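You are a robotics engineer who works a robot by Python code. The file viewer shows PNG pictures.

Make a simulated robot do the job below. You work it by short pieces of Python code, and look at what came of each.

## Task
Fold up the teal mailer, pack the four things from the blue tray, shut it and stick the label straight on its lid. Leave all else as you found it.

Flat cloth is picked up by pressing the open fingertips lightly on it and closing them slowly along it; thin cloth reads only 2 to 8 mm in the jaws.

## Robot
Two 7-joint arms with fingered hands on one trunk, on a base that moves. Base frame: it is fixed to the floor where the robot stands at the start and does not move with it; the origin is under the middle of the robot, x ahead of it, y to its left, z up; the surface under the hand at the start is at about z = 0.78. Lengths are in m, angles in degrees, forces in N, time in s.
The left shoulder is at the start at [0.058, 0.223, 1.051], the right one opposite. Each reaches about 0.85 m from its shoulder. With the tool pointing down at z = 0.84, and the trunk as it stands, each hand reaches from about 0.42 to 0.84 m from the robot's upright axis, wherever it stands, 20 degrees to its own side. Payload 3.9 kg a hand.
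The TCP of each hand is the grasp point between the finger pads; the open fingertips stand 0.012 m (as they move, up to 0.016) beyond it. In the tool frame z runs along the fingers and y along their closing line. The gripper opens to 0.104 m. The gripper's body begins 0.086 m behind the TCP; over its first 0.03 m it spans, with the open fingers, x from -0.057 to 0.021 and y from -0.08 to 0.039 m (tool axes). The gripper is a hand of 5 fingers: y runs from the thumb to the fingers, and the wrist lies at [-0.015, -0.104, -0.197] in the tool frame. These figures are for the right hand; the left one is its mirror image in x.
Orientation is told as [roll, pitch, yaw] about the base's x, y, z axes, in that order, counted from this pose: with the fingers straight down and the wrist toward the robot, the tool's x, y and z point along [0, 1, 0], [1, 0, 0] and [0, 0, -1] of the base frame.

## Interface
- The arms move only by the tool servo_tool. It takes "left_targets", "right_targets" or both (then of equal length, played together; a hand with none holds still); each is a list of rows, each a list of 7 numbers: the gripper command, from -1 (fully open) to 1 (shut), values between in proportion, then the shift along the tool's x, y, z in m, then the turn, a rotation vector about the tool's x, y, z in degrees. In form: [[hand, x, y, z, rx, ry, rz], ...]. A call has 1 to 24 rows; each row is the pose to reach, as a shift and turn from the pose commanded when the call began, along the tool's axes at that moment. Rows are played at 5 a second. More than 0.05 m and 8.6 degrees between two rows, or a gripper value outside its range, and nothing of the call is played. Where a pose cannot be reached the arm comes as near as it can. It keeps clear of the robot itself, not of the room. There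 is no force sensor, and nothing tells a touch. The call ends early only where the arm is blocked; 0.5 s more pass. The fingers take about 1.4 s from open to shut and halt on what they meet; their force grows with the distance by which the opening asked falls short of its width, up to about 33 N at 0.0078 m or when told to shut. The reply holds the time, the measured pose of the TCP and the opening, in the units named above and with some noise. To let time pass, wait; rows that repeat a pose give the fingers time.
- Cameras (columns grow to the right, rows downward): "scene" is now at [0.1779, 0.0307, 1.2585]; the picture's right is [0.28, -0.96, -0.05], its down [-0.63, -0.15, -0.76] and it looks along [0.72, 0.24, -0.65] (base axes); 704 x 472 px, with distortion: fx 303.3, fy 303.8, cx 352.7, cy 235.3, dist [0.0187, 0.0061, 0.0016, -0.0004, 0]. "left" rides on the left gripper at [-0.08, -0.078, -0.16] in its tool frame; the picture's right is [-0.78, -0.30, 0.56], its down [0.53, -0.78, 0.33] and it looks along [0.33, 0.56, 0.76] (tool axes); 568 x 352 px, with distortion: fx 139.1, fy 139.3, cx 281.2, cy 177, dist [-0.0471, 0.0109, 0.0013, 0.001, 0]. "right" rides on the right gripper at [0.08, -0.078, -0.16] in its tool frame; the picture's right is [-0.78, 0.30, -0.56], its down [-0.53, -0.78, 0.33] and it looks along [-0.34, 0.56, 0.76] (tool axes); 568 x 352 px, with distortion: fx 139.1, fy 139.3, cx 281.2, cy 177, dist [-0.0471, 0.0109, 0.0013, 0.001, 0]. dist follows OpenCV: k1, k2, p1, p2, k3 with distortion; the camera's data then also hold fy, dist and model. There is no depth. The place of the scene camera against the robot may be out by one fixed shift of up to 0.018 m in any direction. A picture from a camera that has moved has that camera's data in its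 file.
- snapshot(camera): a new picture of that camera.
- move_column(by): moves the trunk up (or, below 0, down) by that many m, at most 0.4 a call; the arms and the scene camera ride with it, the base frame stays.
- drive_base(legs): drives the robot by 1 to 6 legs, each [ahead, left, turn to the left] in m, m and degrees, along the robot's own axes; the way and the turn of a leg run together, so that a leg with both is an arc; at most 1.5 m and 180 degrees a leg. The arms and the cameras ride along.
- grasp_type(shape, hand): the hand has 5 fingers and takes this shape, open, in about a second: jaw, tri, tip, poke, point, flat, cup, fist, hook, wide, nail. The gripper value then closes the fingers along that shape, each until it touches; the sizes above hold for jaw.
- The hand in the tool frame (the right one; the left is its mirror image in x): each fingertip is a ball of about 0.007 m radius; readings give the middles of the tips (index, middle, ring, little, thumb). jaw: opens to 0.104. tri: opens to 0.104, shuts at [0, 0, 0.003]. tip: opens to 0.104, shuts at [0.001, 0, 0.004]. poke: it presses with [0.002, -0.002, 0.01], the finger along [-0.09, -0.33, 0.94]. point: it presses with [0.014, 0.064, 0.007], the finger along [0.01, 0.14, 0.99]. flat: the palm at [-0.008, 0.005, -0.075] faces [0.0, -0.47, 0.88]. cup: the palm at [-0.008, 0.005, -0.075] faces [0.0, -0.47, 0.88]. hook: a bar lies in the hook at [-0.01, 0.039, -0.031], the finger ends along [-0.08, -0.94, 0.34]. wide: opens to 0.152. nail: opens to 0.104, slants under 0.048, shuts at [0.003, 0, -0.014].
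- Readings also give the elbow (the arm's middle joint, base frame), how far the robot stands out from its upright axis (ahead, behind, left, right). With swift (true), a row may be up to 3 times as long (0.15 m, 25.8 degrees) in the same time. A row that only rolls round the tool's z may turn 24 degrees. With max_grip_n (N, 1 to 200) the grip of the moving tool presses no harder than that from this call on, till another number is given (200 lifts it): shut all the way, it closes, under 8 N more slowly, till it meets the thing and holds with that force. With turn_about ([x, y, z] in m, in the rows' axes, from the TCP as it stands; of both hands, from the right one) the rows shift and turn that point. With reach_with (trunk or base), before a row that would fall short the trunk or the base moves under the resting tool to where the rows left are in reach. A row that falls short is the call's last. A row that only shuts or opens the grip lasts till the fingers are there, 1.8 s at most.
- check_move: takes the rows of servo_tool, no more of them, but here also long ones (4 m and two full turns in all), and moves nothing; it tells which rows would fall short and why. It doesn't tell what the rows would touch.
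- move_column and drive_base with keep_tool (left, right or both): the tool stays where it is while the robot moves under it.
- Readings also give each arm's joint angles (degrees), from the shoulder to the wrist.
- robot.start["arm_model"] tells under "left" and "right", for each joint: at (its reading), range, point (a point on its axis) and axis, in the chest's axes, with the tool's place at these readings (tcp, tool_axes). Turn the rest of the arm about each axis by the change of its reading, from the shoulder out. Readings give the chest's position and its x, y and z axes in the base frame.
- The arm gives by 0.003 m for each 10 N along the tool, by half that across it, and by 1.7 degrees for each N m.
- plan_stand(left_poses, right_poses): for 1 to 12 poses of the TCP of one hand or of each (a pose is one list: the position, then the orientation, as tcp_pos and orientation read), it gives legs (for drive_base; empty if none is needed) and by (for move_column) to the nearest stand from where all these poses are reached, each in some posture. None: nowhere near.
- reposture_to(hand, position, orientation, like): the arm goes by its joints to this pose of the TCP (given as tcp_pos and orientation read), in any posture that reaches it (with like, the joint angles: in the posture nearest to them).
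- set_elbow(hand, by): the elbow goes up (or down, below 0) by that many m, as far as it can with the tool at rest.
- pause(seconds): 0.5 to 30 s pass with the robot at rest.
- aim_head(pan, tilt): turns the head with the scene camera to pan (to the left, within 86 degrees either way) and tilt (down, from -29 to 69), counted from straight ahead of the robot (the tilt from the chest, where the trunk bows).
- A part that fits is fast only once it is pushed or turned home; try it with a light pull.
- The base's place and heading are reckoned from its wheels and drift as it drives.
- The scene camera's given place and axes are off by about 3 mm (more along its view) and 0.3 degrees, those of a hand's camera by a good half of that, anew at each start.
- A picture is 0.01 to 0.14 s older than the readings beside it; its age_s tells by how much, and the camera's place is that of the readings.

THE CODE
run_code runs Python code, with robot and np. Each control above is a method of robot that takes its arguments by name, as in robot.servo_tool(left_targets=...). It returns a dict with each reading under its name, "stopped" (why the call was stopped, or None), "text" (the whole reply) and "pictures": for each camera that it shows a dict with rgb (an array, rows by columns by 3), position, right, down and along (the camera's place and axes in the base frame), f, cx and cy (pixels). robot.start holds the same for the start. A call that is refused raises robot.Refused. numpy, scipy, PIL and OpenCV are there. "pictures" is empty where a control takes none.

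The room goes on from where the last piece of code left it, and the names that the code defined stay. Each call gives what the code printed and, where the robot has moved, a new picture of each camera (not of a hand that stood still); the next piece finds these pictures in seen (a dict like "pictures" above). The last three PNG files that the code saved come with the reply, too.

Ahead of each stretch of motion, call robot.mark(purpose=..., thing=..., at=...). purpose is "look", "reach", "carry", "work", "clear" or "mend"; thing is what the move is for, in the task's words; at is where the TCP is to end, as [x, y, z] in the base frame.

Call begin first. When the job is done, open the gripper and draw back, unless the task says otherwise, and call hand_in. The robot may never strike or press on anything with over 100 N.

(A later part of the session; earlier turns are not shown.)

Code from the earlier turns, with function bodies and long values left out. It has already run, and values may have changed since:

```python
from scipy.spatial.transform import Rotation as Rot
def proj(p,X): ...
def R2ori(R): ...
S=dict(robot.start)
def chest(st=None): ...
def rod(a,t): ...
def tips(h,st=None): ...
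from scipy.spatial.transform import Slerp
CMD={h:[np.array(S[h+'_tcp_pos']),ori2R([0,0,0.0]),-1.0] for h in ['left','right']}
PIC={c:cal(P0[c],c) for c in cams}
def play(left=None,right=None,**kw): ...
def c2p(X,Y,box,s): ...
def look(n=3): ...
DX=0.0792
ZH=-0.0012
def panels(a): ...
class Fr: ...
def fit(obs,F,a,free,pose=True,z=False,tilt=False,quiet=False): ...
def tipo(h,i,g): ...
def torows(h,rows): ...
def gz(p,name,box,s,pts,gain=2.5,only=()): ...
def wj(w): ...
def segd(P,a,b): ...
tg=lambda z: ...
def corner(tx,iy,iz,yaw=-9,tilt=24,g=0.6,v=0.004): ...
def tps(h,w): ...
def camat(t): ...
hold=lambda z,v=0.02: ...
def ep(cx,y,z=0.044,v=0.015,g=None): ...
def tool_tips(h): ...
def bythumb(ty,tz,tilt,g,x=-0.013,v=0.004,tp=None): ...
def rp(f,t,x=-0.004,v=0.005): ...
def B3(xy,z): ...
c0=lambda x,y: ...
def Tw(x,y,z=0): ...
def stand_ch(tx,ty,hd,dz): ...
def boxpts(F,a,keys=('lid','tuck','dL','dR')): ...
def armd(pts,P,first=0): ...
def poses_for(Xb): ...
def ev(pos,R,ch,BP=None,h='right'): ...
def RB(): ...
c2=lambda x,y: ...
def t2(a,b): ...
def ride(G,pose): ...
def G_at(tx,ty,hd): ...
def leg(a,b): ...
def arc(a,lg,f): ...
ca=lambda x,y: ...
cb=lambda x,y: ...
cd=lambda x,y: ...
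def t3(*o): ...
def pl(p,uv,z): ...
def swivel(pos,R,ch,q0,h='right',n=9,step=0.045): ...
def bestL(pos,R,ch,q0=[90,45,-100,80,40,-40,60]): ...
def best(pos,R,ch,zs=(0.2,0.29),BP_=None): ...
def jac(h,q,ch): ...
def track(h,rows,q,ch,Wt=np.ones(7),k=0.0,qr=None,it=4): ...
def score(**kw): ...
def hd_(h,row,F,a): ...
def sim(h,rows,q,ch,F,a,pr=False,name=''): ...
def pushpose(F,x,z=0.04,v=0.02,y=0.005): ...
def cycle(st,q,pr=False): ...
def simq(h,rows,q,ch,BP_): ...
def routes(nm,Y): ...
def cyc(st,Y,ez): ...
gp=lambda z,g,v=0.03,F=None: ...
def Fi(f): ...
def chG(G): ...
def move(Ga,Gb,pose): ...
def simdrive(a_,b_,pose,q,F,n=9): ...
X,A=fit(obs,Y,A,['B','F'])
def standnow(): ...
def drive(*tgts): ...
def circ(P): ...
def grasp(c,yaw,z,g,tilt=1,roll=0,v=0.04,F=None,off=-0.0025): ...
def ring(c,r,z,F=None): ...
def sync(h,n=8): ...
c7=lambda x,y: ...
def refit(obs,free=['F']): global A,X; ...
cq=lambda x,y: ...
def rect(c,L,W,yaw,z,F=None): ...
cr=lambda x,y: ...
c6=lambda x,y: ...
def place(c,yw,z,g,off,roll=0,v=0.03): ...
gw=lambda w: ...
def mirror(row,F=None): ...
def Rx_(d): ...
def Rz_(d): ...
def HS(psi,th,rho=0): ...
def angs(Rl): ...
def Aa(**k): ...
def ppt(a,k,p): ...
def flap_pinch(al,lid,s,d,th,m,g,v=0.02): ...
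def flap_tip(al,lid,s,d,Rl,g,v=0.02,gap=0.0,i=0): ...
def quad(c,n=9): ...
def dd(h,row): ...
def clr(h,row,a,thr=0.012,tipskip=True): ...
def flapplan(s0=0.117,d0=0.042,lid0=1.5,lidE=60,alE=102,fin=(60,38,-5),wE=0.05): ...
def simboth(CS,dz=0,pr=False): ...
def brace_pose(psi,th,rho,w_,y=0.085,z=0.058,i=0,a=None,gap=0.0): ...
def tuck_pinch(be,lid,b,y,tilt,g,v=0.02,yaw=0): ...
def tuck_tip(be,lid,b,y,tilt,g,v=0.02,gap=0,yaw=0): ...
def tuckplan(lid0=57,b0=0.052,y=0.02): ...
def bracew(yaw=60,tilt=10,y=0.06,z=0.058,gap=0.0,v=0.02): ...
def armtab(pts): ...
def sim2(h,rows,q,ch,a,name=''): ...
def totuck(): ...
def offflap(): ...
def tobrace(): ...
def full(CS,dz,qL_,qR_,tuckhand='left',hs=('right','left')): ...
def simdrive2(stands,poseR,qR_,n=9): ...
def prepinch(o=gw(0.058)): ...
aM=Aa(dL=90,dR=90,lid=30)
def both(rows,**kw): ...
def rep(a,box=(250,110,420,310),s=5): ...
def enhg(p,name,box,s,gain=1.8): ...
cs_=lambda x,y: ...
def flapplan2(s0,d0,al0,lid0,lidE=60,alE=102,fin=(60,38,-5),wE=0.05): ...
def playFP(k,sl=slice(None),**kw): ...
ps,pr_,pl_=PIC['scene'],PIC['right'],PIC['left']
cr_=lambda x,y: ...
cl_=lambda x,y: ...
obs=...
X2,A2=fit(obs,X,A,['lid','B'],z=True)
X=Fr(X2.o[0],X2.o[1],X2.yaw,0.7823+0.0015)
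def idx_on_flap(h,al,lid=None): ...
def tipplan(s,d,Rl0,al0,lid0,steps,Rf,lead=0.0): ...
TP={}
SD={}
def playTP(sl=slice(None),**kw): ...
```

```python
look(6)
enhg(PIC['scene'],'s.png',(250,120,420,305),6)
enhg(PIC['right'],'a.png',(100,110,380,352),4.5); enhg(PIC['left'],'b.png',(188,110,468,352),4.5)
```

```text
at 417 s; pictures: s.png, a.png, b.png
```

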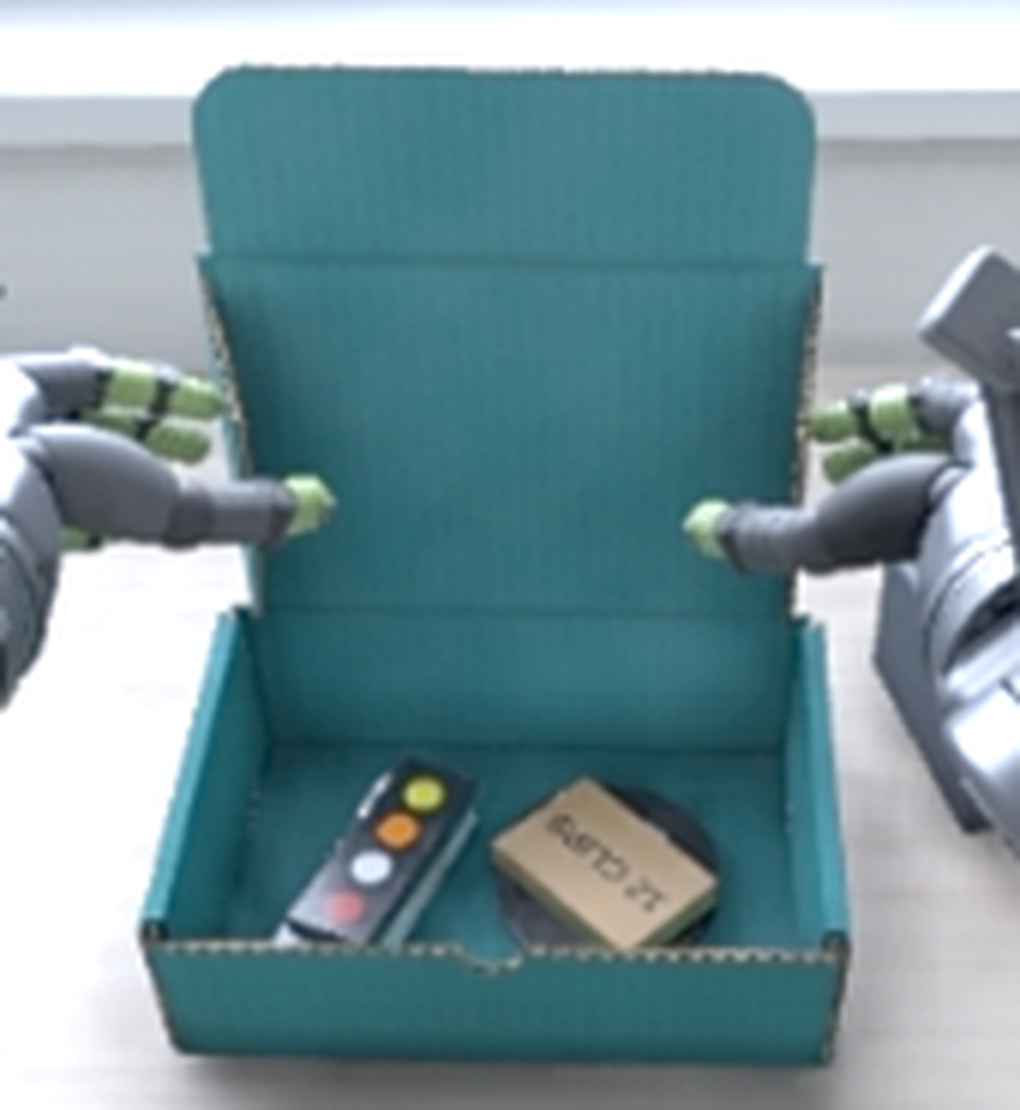

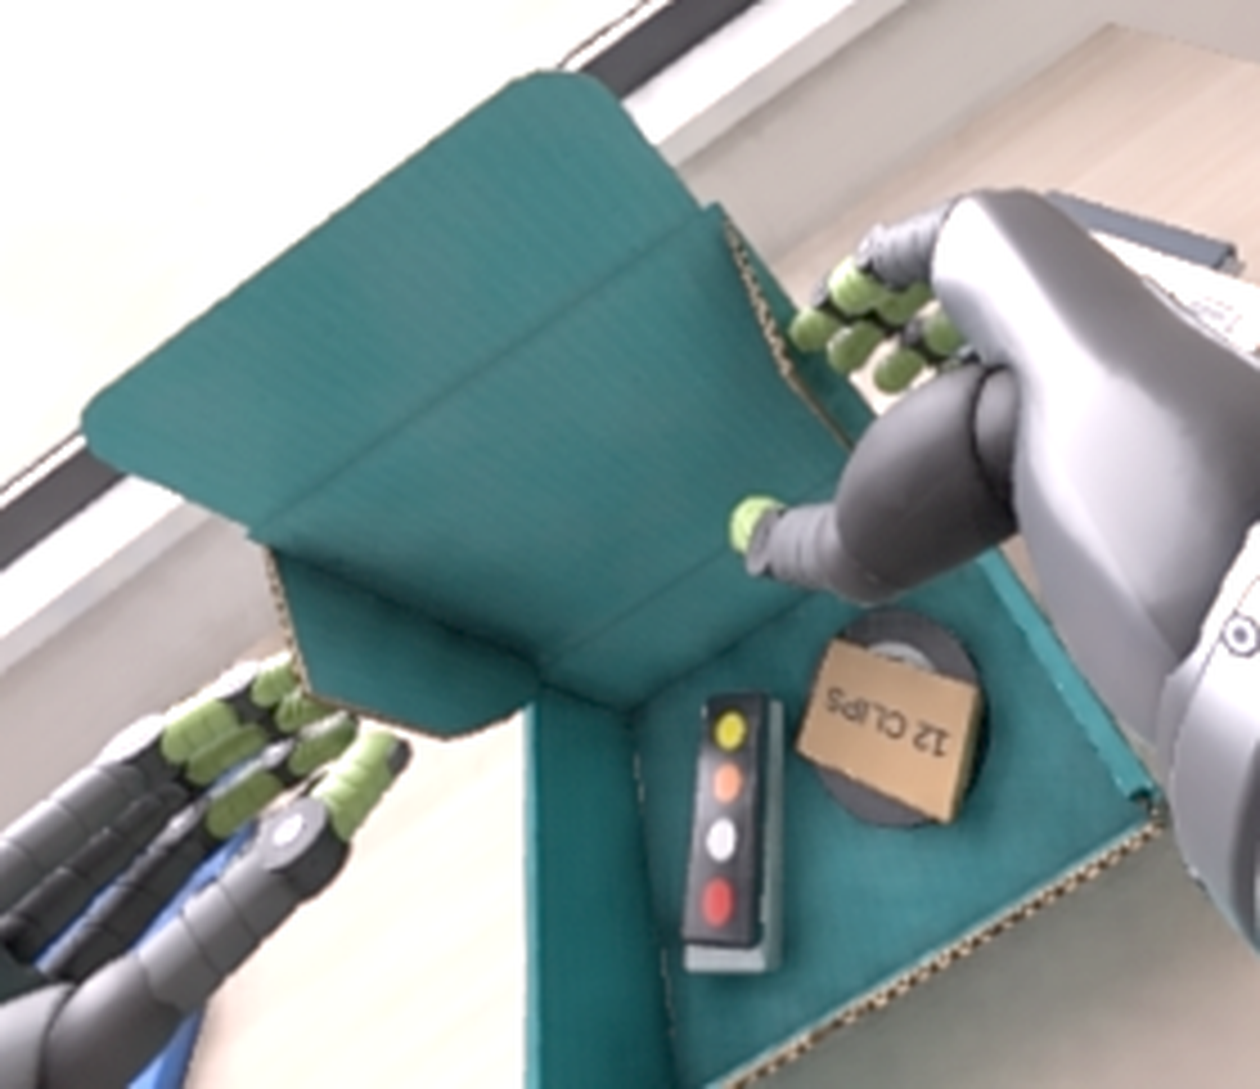

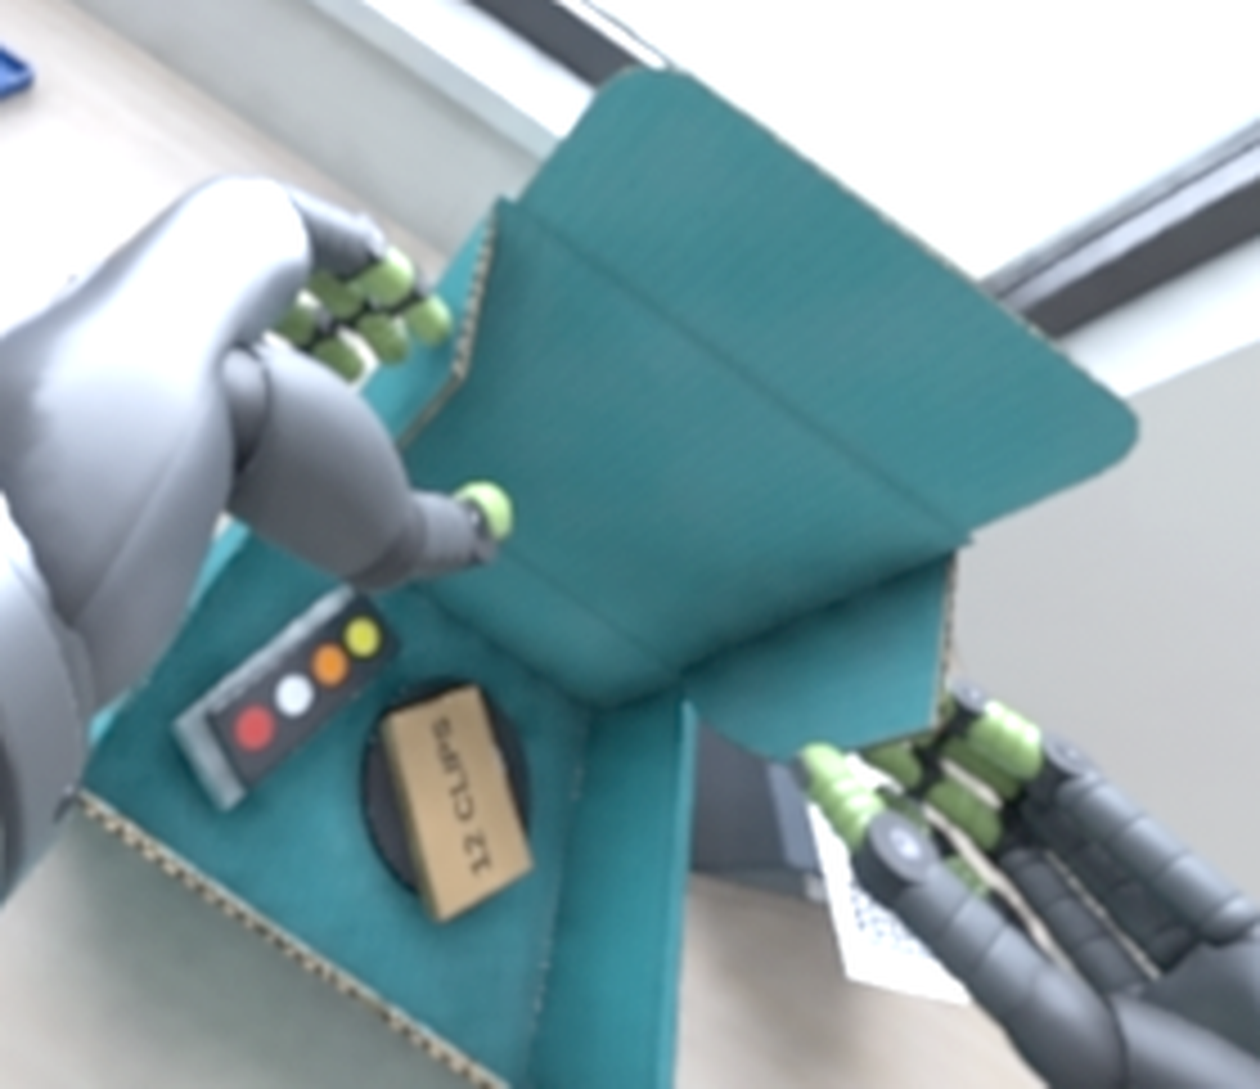

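```python
ps,pr_,pl_=PIC['scene'],PIC['right'],PIC['left']
cr_=lambda x,y:c2p(x,y,(100,110),4.5); cl_=lambda x,y:c2p(x,y,(188,110),4.5)
obs=[(ps,cs_(198,254),'lid',(0.3085,0.109)),(pr_,cr_(246,537),'lid',(0.3085,0.109)),(pl_,cl_(498,197),'lid',(0.3085,0.109)),
(ps,cs_(825,266),'lid',(0.3085,-0.109)),(pr_,cr_(719,203),'lid',(0.3085,-0.109)),(pl_,cl_(973,542),'lid',(0.3085,-0.109)),
(pr_,cr_(538,668),'lid',(0.1545,0.109)),(pl_,cl_(678,674),'lid',(0.1545,-0.109)),
(ps,cs_(492,970),'F',(-0.1435,0)),(ps,cs_(176,1050),'base',(-DX-0.002,0.1215,-0.002)),(ps,cs_(830,1066),'base',(-DX-0.002,-0.1215,-0.002)),
(pr_,cr_(631,710),'base',(DX-0.001,0.1115)),(pl_,cl_(592,710),'base',(DX-0.001,-0.1115)),
(pr_,cr_(312,694),'dL',(0.279,0.175)),(pl_,cl_(463,377),'dL',(0.279,0.175)),(pr_,cr_(447,738),'dL',(0.222,0.175)),(pl_,cl_(937,728),'dR',(0.279,-0.175)),(pr_,cr_(786,378),'dR',(0.279,-0.175))]
X2,A2=fit(obs,X,Aa(dL=104,dR=104),['lid','B','dL','dR'],z=True); print(X.l(X2.o),X2.yaw-X.yaw)
```

```text
pose [0.7749 0.057  0.7829] T [ 0.3249 -0.0226  0.0006] yaw -5.54 pitch 0.0 roll 0.0 {'lid': -1.5, 'B': 86.2, 'dL': 107.7, 'dR': 96.5} res [-0.6, -0.0, 0.4, -0.5, 0.6, 1.4, -1.5, -0.6, -1.4, -0.1, -0.2, 0.9, 1.0, -0.1, 0.3, 0.1, -0.3, -1.1, -0.7, 1.0, -0.3, 0.3, 0.0, -0.8, 0.1, 0.4, -1.2, -0.8, -1.0, 1.9, 0.5, -0.4, -0.4, 0.6, -0.9, -1.4]
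[ 0.00136051  0.0050459  -0.00092962] -1.3896448615750883
at 417 s; pictures: none, as the robot has not moved
```

```python
X=Fr(X2.o[0],X2.o[1],X2.yaw,0.7823+0.001); A['lid']=-1.5; A['B']=86.0
n3=12; u=np.linspace(0,1,n3+1)[1:]; ss=u*u*(3-2*u)*0.55+u*0.45
lidE=60
for h,al0 in (('left',107.7),('right',96.5)):
    c=CMD[h] if h=='right' else mirror(CMD[h]); Rl0=X.R.T@c[1]
    t=X.l(c[0]+c[1]@tipo('right',0,c[2])); M=panels(Aa(dR=al0))['dR'][0]; q=(t-M[:3,3])@M[:3,:3]; s,d=q[0]-0.1545,-q[1]-0.109
    print(h,round(s,4),round(d,4),round(q[2],4),np.round(idx_on_flap(h,al0),4),angs(Rl0).round())
    steps=[(al0+(104.5-al0)*min(1,(j+1)/2),A['lid']+(lidE-A['lid'])*k,min(1,k*1.4),0.05,0.001) for j,k in enumerate(ss)]
    TP[h],SD[h]=tipplan(s,d,Rl0,al0,A['lid'],steps,HS(60,40,-6)); print(SD[h],X.l(c[0]).round(3),[X.l(r[0]).round(3).tolist() for r,a in TP[h][:3]])
    for r,a in TP[h][-3:]: print('  ',round(a['lid']),tps('right',r)[[0,2,4]].round(3).tolist(),clr('right',r,a,0.014))
    sim2(h,[(r if h=='right' else mirror(r)) for r,a in TP[h]],np.array(S[h+'_joint angles'],float),chest(),aM,'p3')
print(robot.check_move(left_targets=torows('left',[mirror(r)[:3] for r,a in TP['left']]),right_targets=torows('right',[r[:3] for r,a in TP['right']]))['text'][:200])
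```

```text
left 0.1197 0.0436 -0.0108 [ 0.1203  0.0431 -0.01  ] [48. 27.  2.]
(np.float64(0.12266268988853504), np.float64(0.04160374382091725)) [ 0.024 -0.087  0.194] [[0.018, -0.087, 0.193], [0.008, -0.089, 0.189], [-0.002, -0.09, 0.185]]
   53 [[-0.036, -0.106, 0.122], [-0.044, -0.129, 0.099], [-0.096, -0.082, 0.113]] ['dR:idx1.00 -1,mid1.00 12']
   57 [[-0.039, -0.106, 0.114], [-0.047, -0.129, 0.091], [-0.099, -0.082, 0.105]] ['oR:ring1.00 11', 'sR:ring1.00 10', 'dR:idx1.00 -1,mid1.00 12']
   60 [[-0.041, -0.106, 0.107], [-0.049, -0.129, 0.084], [-0.101, -0.082, 0.098]] ['oR:ring1.00 5,mid1.00 13', 'sR:ring1.00 5,mid1.00 11', 'dR:idx1.00 -1,mid1.00 12']
l p3             12 rows e0 margin 23 arm-card 18 arm-table 12 arm-lid 13 hand-card 19 hand-disp 27 dq 2 [ 15  33 -22 120  18 -54  80] elbow [-0.15  0.34  0.1 ]
right 0.1121 0.0427 -0.0087 [ 0.1143  0.0394 -0.0114] [49. 27.  2.]
(np.float64(0.11510412979908614), np.float64(0.03952409267313722)) [ 0.024 -0.095  0.187] [[0.018, -0.092, 0.185], [0.01, -0.09, 0.182], [0.0, -0.091, 0.177]]
   53 [[-0.029, -0.106, 0.119], [-0.037, -0.129, 0.096], [-0.089, -0.082, 0.11]] ['dR:idx1.00 -1,mid1.00 12']
   57 [[-0.032, -0.106, 0.111], [-0.04, -0.129, 0.088], [-0.092, -0.082, 0.102]] ['oR:ring1.00 8', 'sR:ring1.00 8', 'dR:idx1.00 -1,mid1.00 12']
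   60 [[-0.034, -0.106, 0.105], [-0.042, -0.129, 0.082], [-0.093, -0.082, 0.096]] ['oR:ring1.00 4,mid1.00 10', 'sR:ring1.00 4,mid1.00 8', 'dR:idx1.00 -1,mid1.00 12']
r p3             12 rows e0 margin 25 arm-card 58 arm-table 13 arm-lid 14 hand-card 52 hand-disp 7 dq 2 [ 26  29 -42 118   3 -61  99] elbow [-0.1  -0.43  0.11]
every row is in reach
left fingertips at the last pose, as now bent (base frame): [[0.742, 0.165, 0.892], [0.74, 0.176, 0.879], [0.737, 0.189, 0.869], [0.733, 0.208, 0.865], [0.681, 0.147, 0.883]]
rig
at 417 s; pictures: scene
```

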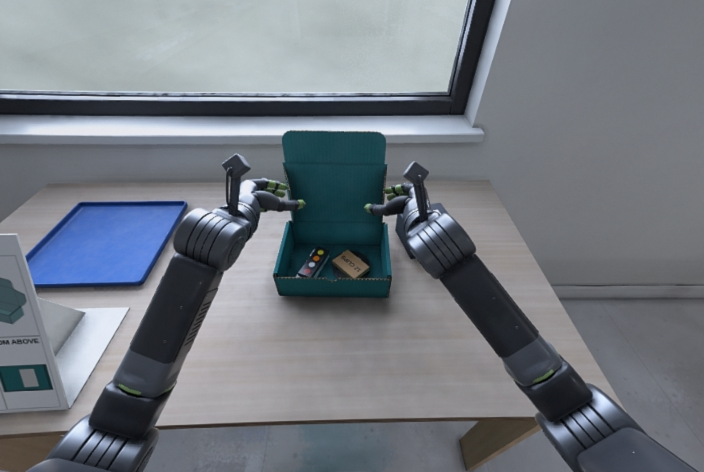

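```python
lidE=59
for h,al0 in (('left',107.7),('right',96.5)):
    c=CMD[h] if h=='right' else mirror(CMD[h]); Rl0=X.R.T@c[1]
    t=X.l(c[0]+c[1]@tipo('right',0,c[2])); M=panels(Aa(dR=al0))['dR'][0]; q=(t-M[:3,3])@M[:3,:3]; s,d=q[0]-0.1545,-q[1]-0.109
    steps=[(al0+(104.5-al0)*min(1,(j+1)/2),A['lid']+(lidE-A['lid'])*k,min(1,k*1.2),0.05,0.0005) for j,k in enumerate(ss)]
    TP[h],SD[h]=tipplan(s,d,Rl0,al0,A['lid'],steps,HS(62,46,-8))
    r,a=TP[h][-1]; print('  ',round(a['lid']),tps('right',r)[[0,2,4]].round(3).tolist(),clr('right',r,a,0.016))
    sim2(h,[(r if h=='right' else mirror(r)) for r,a in TP[h]],np.array(S[h+'_joint angles'],float),chest(),aM,'p3')
robot.mark(purpose='work',thing='lid of the mailer: swing it down with the dust flaps held in',at=[float(v) for v in TP['right'][-1][0][0]])
r=playTP(slice(0,7)); print(TP['right'][6][1]['lid']); rep(TP['right'][6][1])
```

```text
59 [[-0.04, -0.107, 0.11], [-0.048, -0.132, 0.09], [-0.102, -0.087, 0.101]] ['oR:ring1.00 12', 'sR:ring1.00 11,mid1.00 15', 'dR:idx1.00 -1,mid1.00 14']
l p3             12 rows e0 margin 24 arm-card 17 arm-table 12 arm-lid 13 hand-card 19 hand-disp 27 dq 2 [ 19  35 -25 120  22 -59  76] elbow [-0.13  0.35  0.12]
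   59 [[-0.033, -0.107, 0.108], [-0.04, -0.133, 0.087], [-0.094, -0.087, 0.098]] ['oR:ring1.00 10,mid1.00 14', 'sR:ring1.00 10,mid1.00 12', 'dR:idx1.00 -1,mid1.00 14']
r p3             12 rows e0 margin 26 arm-card 58 arm-table 13 arm-lid 14 hand-card 52 hand-disp 7 dq 2 [ 30  31 -44 118   8 -65  93] elbow [-0.09 -0.43  0.12]
35.13961226851851
left w 0.0506 err [-1.9 -1.   0.8] [[-0.017, 0.105, 0.157], [-0.021, 0.115, 0.144], [-0.075, 0.078, 0.148]]
right w 0.0505 err [-2.1 -2.6 -0.1] [[-0.011, -0.108, 0.151], [-0.016, -0.119, 0.137], [-0.071, -0.083, 0.141]]
at 419 s; pictures: scene, right, left, s.png, a.png, b.png
```

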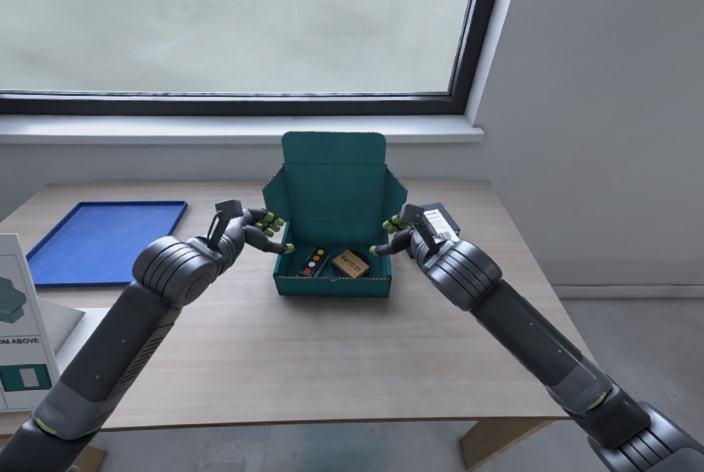

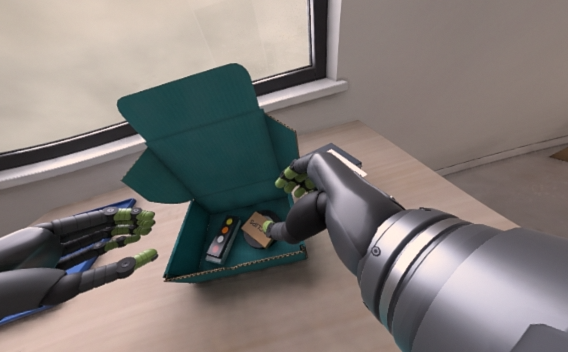

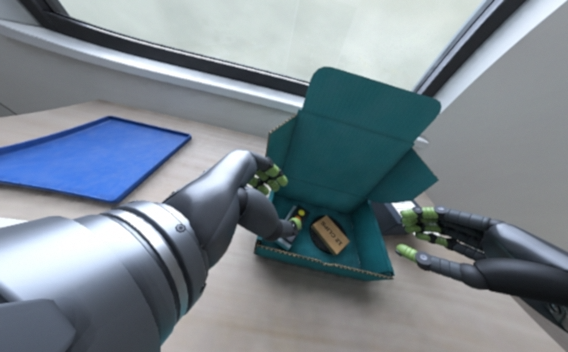

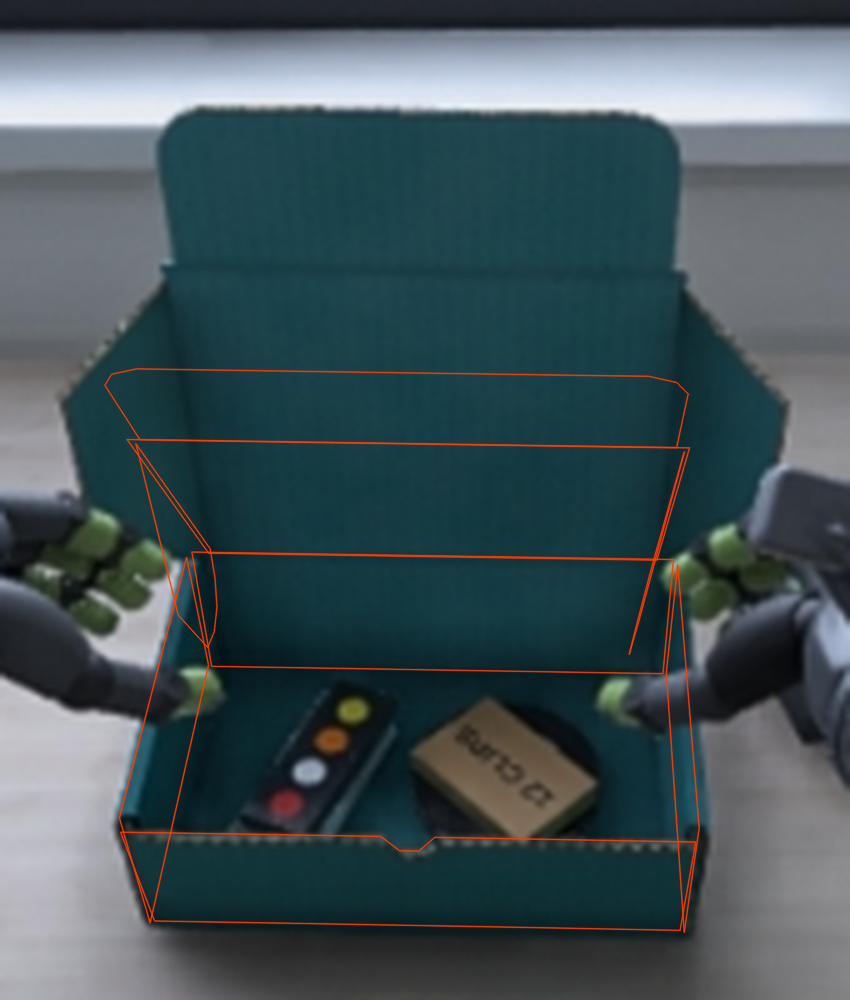

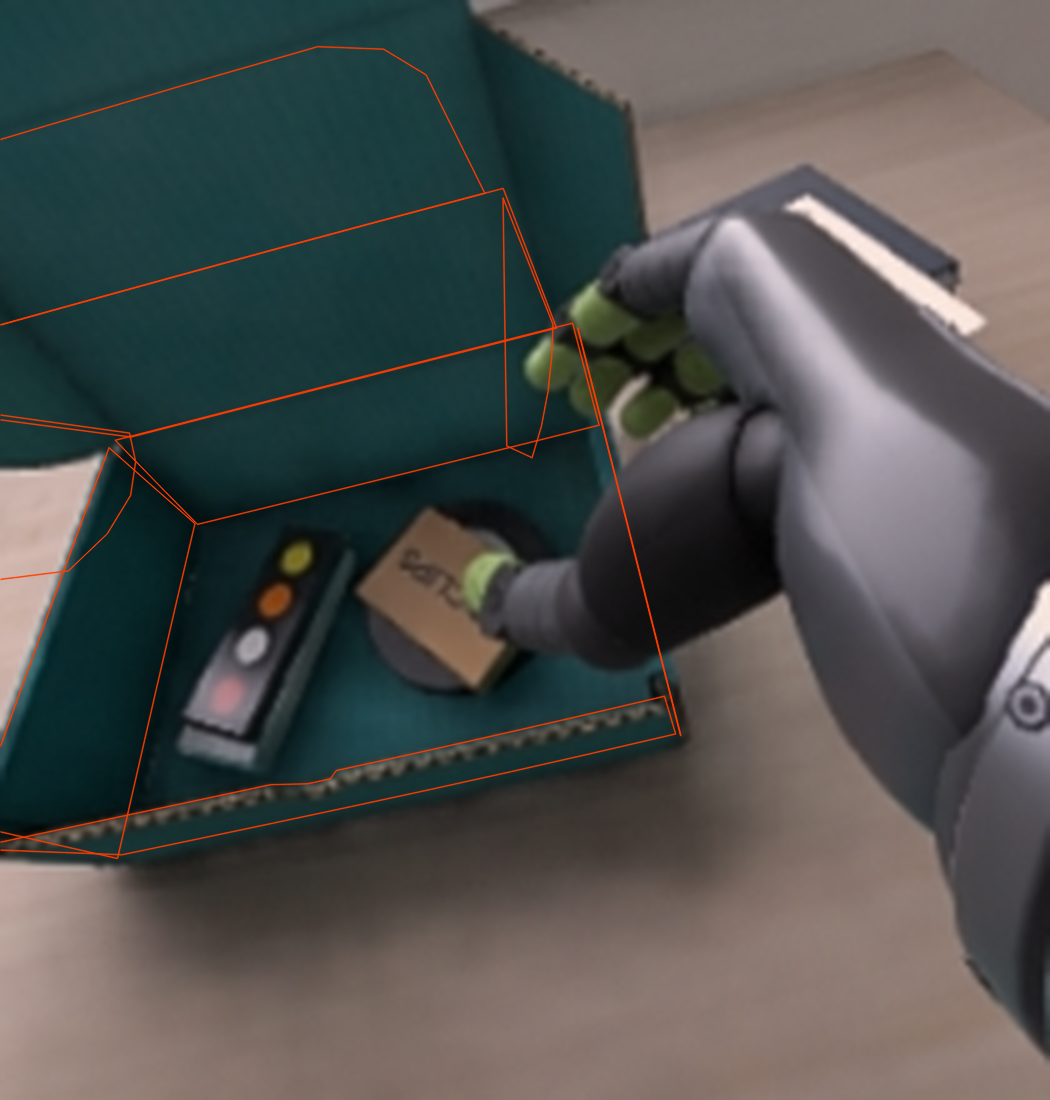

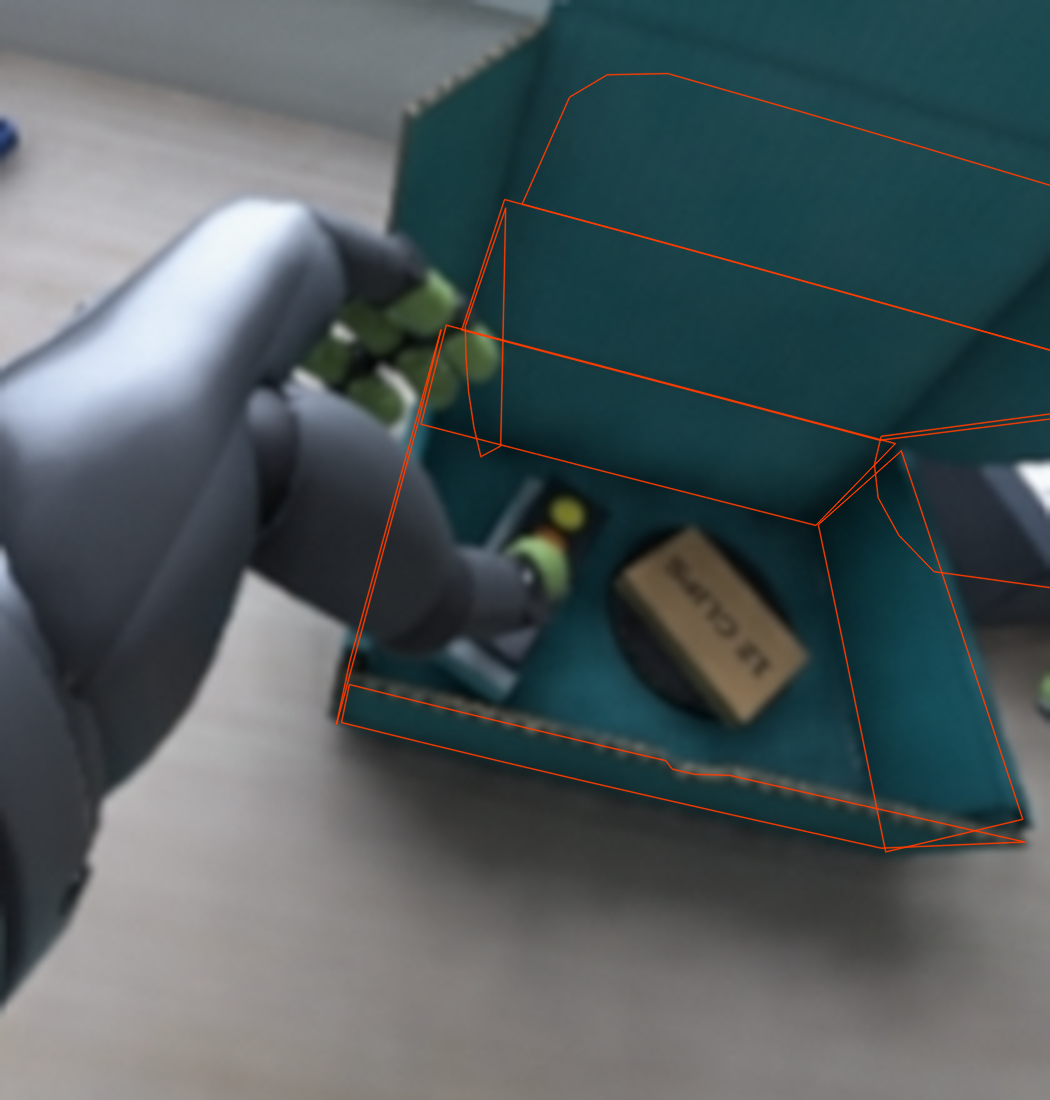

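```python
print(sync('left'),sync('right')); look(6)
enhg(PIC['scene'],'s.png',(250,120,420,305),6)
enhg(PIC['right'],'a.png',(100,55,380,297),4.5); enhg(PIC['left'],'b.png',(188,55,468,297),4.5)
```

```text
[-1.1 -0.8  1.3] [-2.3 -2.4 -0.5]
at 419 s; pictures: s.png, a.png, b.png
```

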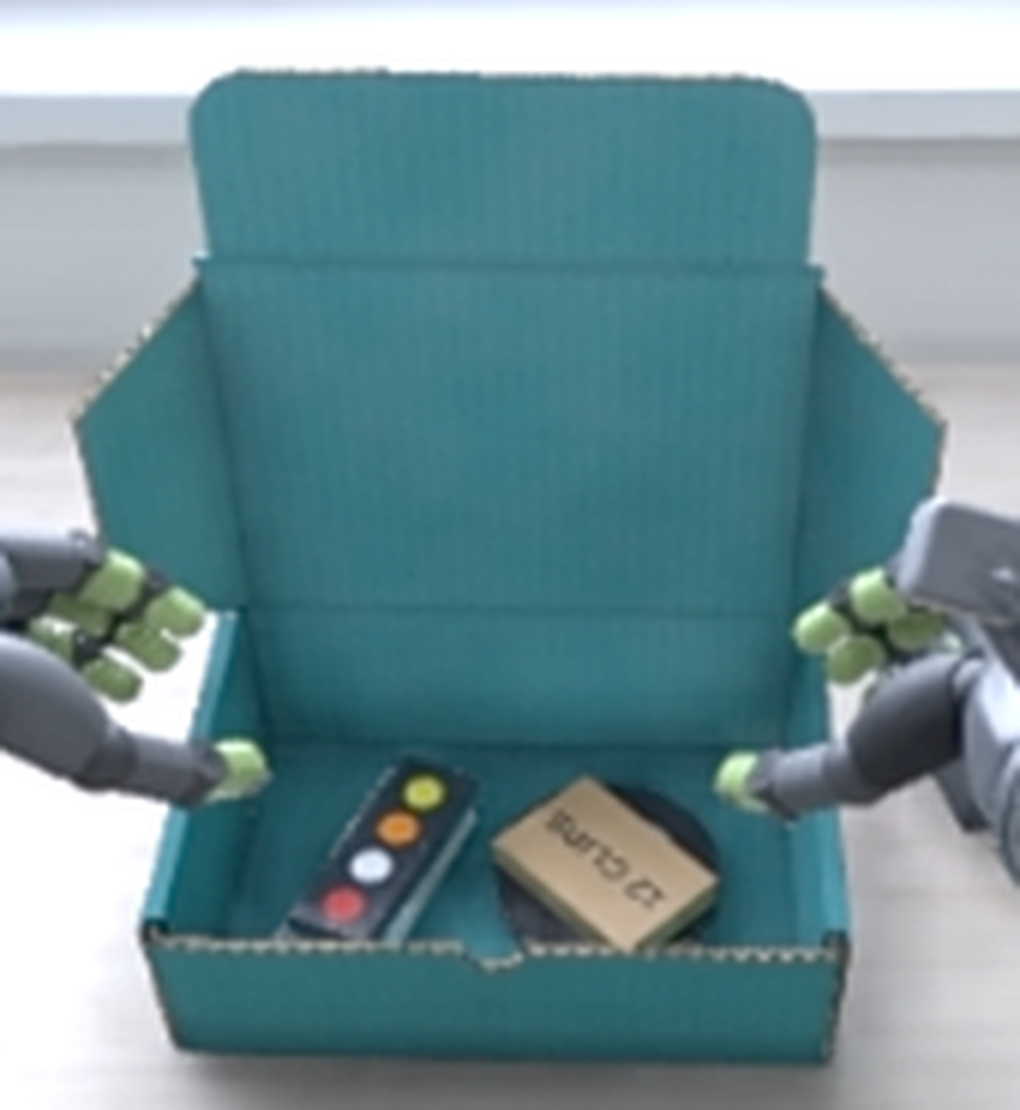

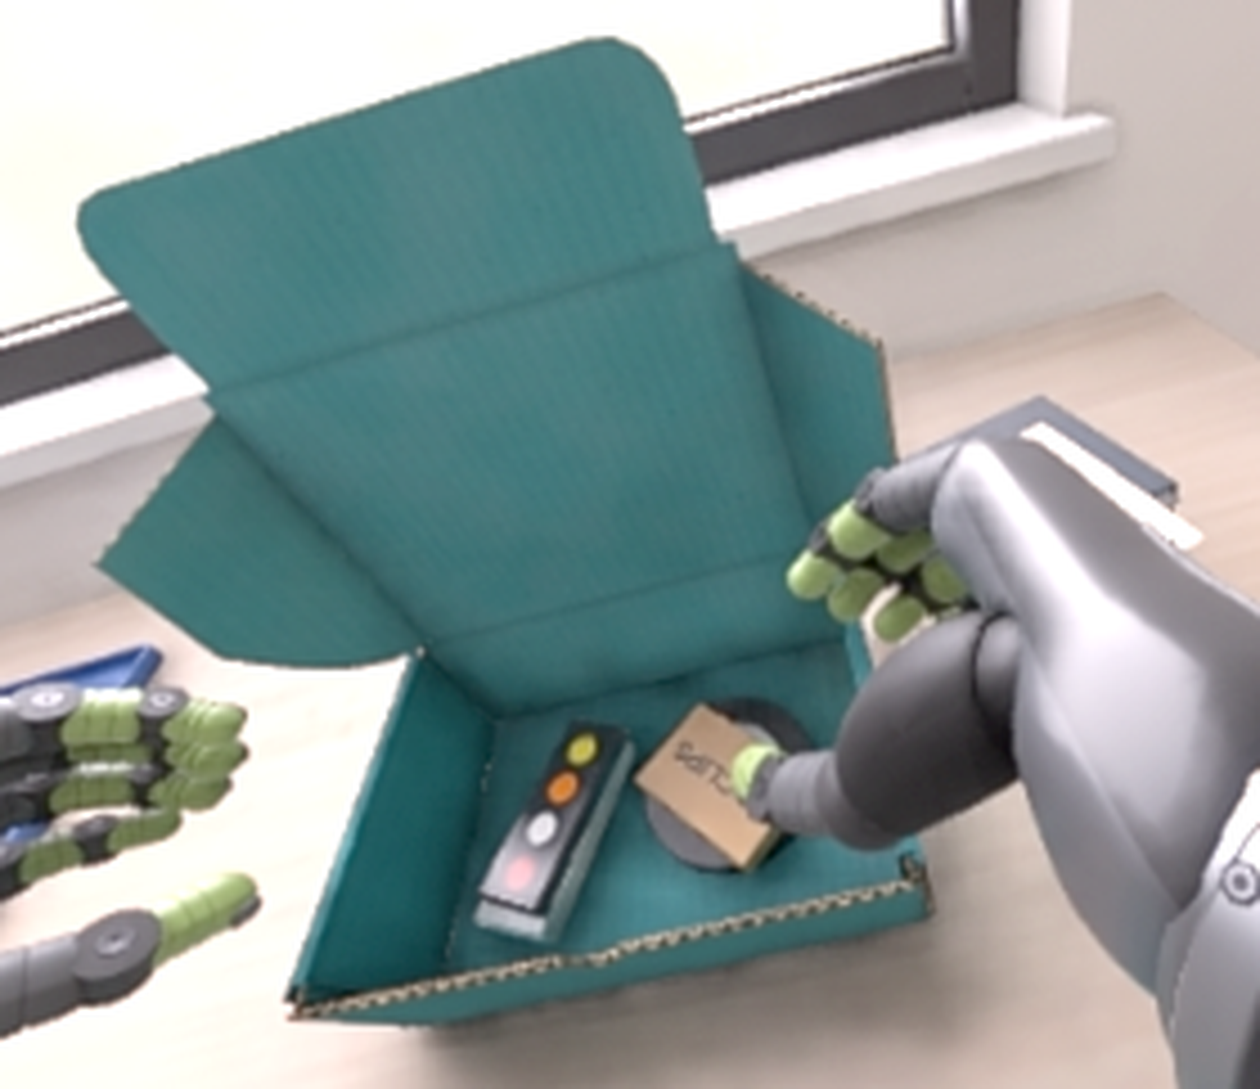

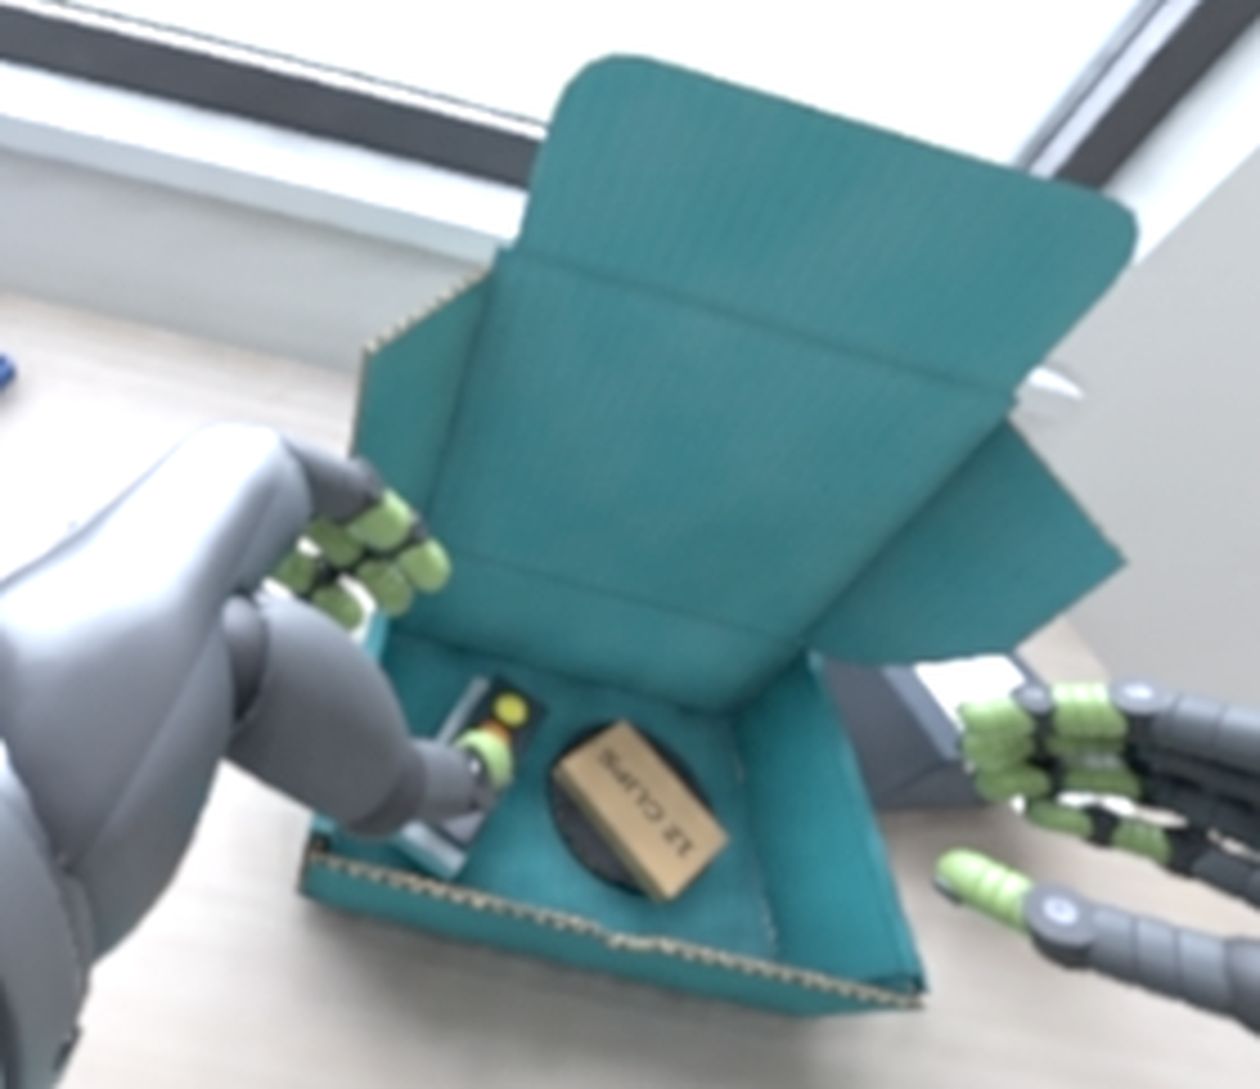

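```python
ps,pr_,pl_=PIC['scene'],PIC['right'],PIC['left']
cr_=lambda x,y:c2p(x,y,(100,55),4.5); cl_=lambda x,y:c2p(x,y,(188,55),4.5)
obs=[(ps,cs_(194,258),'lid',(0.3085,0.109)),(pr_,cr_(200,398),'lid',(0.3085,0.109)),(pl_,cl_(498,246),'lid',(0.3085,0.109)),
(ps,cs_(824,268),'lid',(0.3085,-0.109)),(pr_,cr_(736,241),'lid',(0.3085,-0.109)),(pl_,cl_(1020,400),'lid',(0.3085,-0.109)),
(pr_,cr_(424,642),'lid',(0.1545,0.109)),(pl_,cl_(803,640),'lid',(0.1545,-0.109)),(ps,cs_(250,606),'lid',(0.1545,0.109)),(ps,cs_(796,613),'lid',(0.1545,-0.109)),
(ps,cs_(492,970),'F',(-0.1435,0)),(ps,cs_(176,1049),'base',(-DX-0.002,0.1215,-0.002)),(ps,cs_(830,1064),'base',(-DX-0.002,-0.1215,-0.002)),
(pr_,cr_(497,720),'base',(DX-0.001,0.1115)),(pl_,cl_(724,716),'base',(DX-0.001,-0.1115)),
(pr_,cr_(97,565),'dL',(0.279,0.175)),(pl_,cl_(367,355),'dL',(0.279,0.175)),(ps,cs_(77,427),'dL',(0.279,0.175)),(pl_,cl_(1128,562),'dR',(0.279,-0.175)),(pr_,cr_(880,345),'dR',(0.279,-0.175)),(ps,cs_(942,428),'dR',(0.279,-0.175)),
(pr_,cr_(290,1015),'F',(-0.1545,0.117)),(pl_,cl_(922,1003),'F',(-0.1545,-0.117)),(pl_,cl_(625,942),'F',(-0.1435,0))]
X2,A2=fit(obs,X,Aa(dL=52,dR=52),['lid','B','dL','dR','F'],z=True); print(X.l(X2.o),X2.yaw-X.yaw)
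```

```text
pose [0.7753 0.0558 0.7832] T [ 0.3253 -0.0238  0.0009] yaw -5.30 pitch 0.0 roll 0.0 {'lid': 0.0, 'B': 86.6, 'dL': 57.9, 'dR': 52.2, 'F': 83.4} res [-0.1, 0.2, -0.2, -0.8, 0.1, 1.7, -0.7, -0.2, -0.8, -0.6, -0.2, 1.2, 2.0, -0.2, -2.0, 0.8, 0.3, -0.3, -1.0, -0.3, 0.6, -1.4, 0.0, 0.8, 0.4, -0.1, 0.9, -0.9, 0.9, 0.0, -1.3, -0.4, 0.6, 1.5, -0.4, -1.5, -0.0, 1.3, -0.6, -1.2, -0.3, -0.9, 0.1, -0.3, 0.7, 0.6, -1.4, 0.4]
[ 4.94422701e-04 -1.13416305e-03 -5.73737073e-05] 0.23745510255416669
at 419 s; pictures: none, as the robot has not moved
```

```python
X=Fr(X2.o[0],X2.o[1],X2.yaw,0.7823+0.001); A.update(lid=0.0,B=86.5,dL=58,dR=52,F=84)
from scipy.optimize import brentq
def two_tip(I,Th,zd):
    D=np.linalg.norm(I-Th); g=brentq(lambda g:np.linalg.norm(tipo('right',0,g)-tipo('right',4,g))-D,-1.2,1.0)
    u=tipo('right',0,g)-tipo('right',4,g); u/=np.linalg.norm(u); v=np.array([0,0,1.]); v-=u*(u@v); v/=np.linalg.norm(v)
    U=(I-Th)/D; V=np.array(zd,float); V-=U*(U@V); V/=np.linalg.norm(V)
    Rl=np.array([U,V,np.cross(U,V)]).T@np.array([u,v,np.cross(u,v)]); return I-Rl@tipo('right',0,g),Rl,g
def corner(al,lid,si=0.095,yi=0.090,st=0.105,dt=0.042,zd=(0.15,0.7,-0.7),follow=1.0,gi=0.0,gt=0.0,tuck=0,v=0.03):
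    a=Aa(dR=al,dL=al,lid=lid,tuck=tuck); I=ppt(a,'lid',(0.1545+si,-yi,-0.003-0.007-gi)); Th=ppt(a,'dR',(0.1545+st,-(0.109+dt),-0.003-0.0072-gt))
    p,Rl,g=two_tip(I,Th,rod(np.array([0,-1.,0]),np.radians(lid*follow))@np.array(zd)); return (X.w(p),X.R@Rl,g,v),a
def wristX(row): return X.l(row[0]+row[1]@np.array([-0.015,-0.104,-0.197]))
for zd in ((0.0,0.6,-0.8),(0.0,0.75,-0.66),(0.2,0.75,-0.66),(-0.2,0.6,-0.8)):
    print(zd)
    for al,lid,gt in ((52,0,0.006),(97,0,0),(97,30,0),(97,58,0)):
        row,a=corner(al,lid,zd=zd,gt=gt); print('  ',al,lid,'w %.3f'%((1-row[2])*0.052),np.round(R2ori(X.R.T@row[1])),'wrist',wristX(row).round(3),clr('right',row,a,0.012),'disp %.0f'%(dd('right',row)*1000),'card %.0f'%(hd_('left',mirror(row),X,a)[1]*1000))
```

```text
(0.0, 0.6, -0.8)
   52 0 w 0.051 [22. 12. 55.] wrist [ 0.121 -0.224  0.37 ] ['lid:idx1.00 0', 'dR:th1.00 6'] disp 97 card 309
   97 0 w 0.042 [36. 16. 19.] wrist [ 0.06  -0.245  0.349] ['lid:idx1.00 -0,mid1.00 3,ring1.00 10', 'dR:th1.00 -0,mid1.00 5,ring1.00 11'] disp 84 card 246
   97 30 w 0.042 [ 26. -13.  18.] wrist [-0.074 -0.245  0.301] ['lid:idx1.00 0,mid1.00 3,ring1.00 10', 'dR:th1.00 -0,mid1.00 5,ring1.00 11'] disp 90 card 154
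   97 58 w 0.042 [ 16. -39.  23.] wrist [-0.162 -0.245  0.2  ] ['lid:idx1.00 0,mid1.00 3,ring1.00 10', 'dR:th1.00 -0,mid1.00 5,ring1.00 11'] disp 79 card 133
(0.0, 0.75, -0.66)
   52 0 w 0.051 [34. 13. 56.] wrist [ 0.149 -0.245  0.349] ['lid:idx1.00 0,mid1.00 11', 'dR:th1.00 6'] disp 92 card 315
   97 0 w 0.042 [49. 17. 19.] wrist [ 0.066 -0.276  0.318] ['lid:idx1.00 0,mid1.00 1,ring1.00 6', 'dR:th1.00 -0,mid1.00 5,ring1.00 7'] disp 75 card 224
   97 30 w 0.042 [ 39. -11.  19.] wrist [-0.053 -0.276  0.277] ['lid:idx1.00 -0,mid1.00 1,ring1.00 6', 'dR:th1.00 -0,mid1.00 5,ring1.00 7'] disp 81 card 133
   97 58 w 0.042 [ 28. -37.  23.] wrist [-0.133 -0.276  0.189] ['lid:idx1.00 0,mid1.00 1,ring1.00 6', 'dR:th1.00 -0,mid1.00 5,ring1.00 7'] disp 72 card 110
(0.2, 0.75, -0.66)
   52 0 w 0.051 [20. 11. 55.] wrist [ 0.115 -0.22   0.373] ['lid:idx1.00 0', 'dR:th1.00 6'] disp 98 card 308
   97 0 w 0.042 [47. 17. 19.] wrist [ 0.066 -0.273  0.322] ['lid:idx1.00 -0,mid1.00 1,ring1.00 6', 'dR:th1.00 -0,mid1.00 5,ring1.00 7'] disp 76 card 226
   97 30 w 0.042 [ 38. -11.  19.] wrist [-0.056 -0.273  0.28 ] ['lid:idx1.00 0,mid1.00 1,ring1.00 6', 'dR:th1.00 -0,mid1.00 5,ring1.00 7'] disp 82 card 135
   97 58 w 0.042 [ 27. -38.  23.] wrist [-0.136 -0.273  0.19 ] ['lid:idx1.00 0,mid1.00 1,ring1.00 6', 'dR:th1.00 -0,mid1.00 5,ring1.00 7'] disp 73 card 112
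(-0.2, 0.6, -0.8)
   52 0 w 0.051 [33. 13. 56.] wrist [ 0.146 -0.243  0.352] ['lid:idx1.00 -0,mid1.00 11', 'dR:th1.00 6'] disp 92 card 314
   97 0 w 0.042 [38. 16. 19.] wrist [ 0.062 -0.251  0.344] ['lid:idx1.00 -0,mid1.00 3,ring1.00 9', 'dR:th1.00 -0,mid1.00 5,ring1.00 10'] disp 82 card 242
   97 30 w 0.042 [ 29. -12.  18.] wrist [-0.071 -0.251  0.297] ['lid:idx1.00 0,mid1.00 3,ring1.00 9', 'dR:th1.00 -0,mid1.00 5,ring1.00 10'] disp 89 card 149
   97 58 w 0.042 [ 18. -39.  23.] wrist [-0.157 -0.251  0.198] ['lid:idx1.00 0,mid1.00 3,ring1.00 9', 'dR:th1.00 -0,mid1.00 5,ring1.00 10'] disp 78 card 128
at 419 s; pictures: none, as the robot has not moved
```

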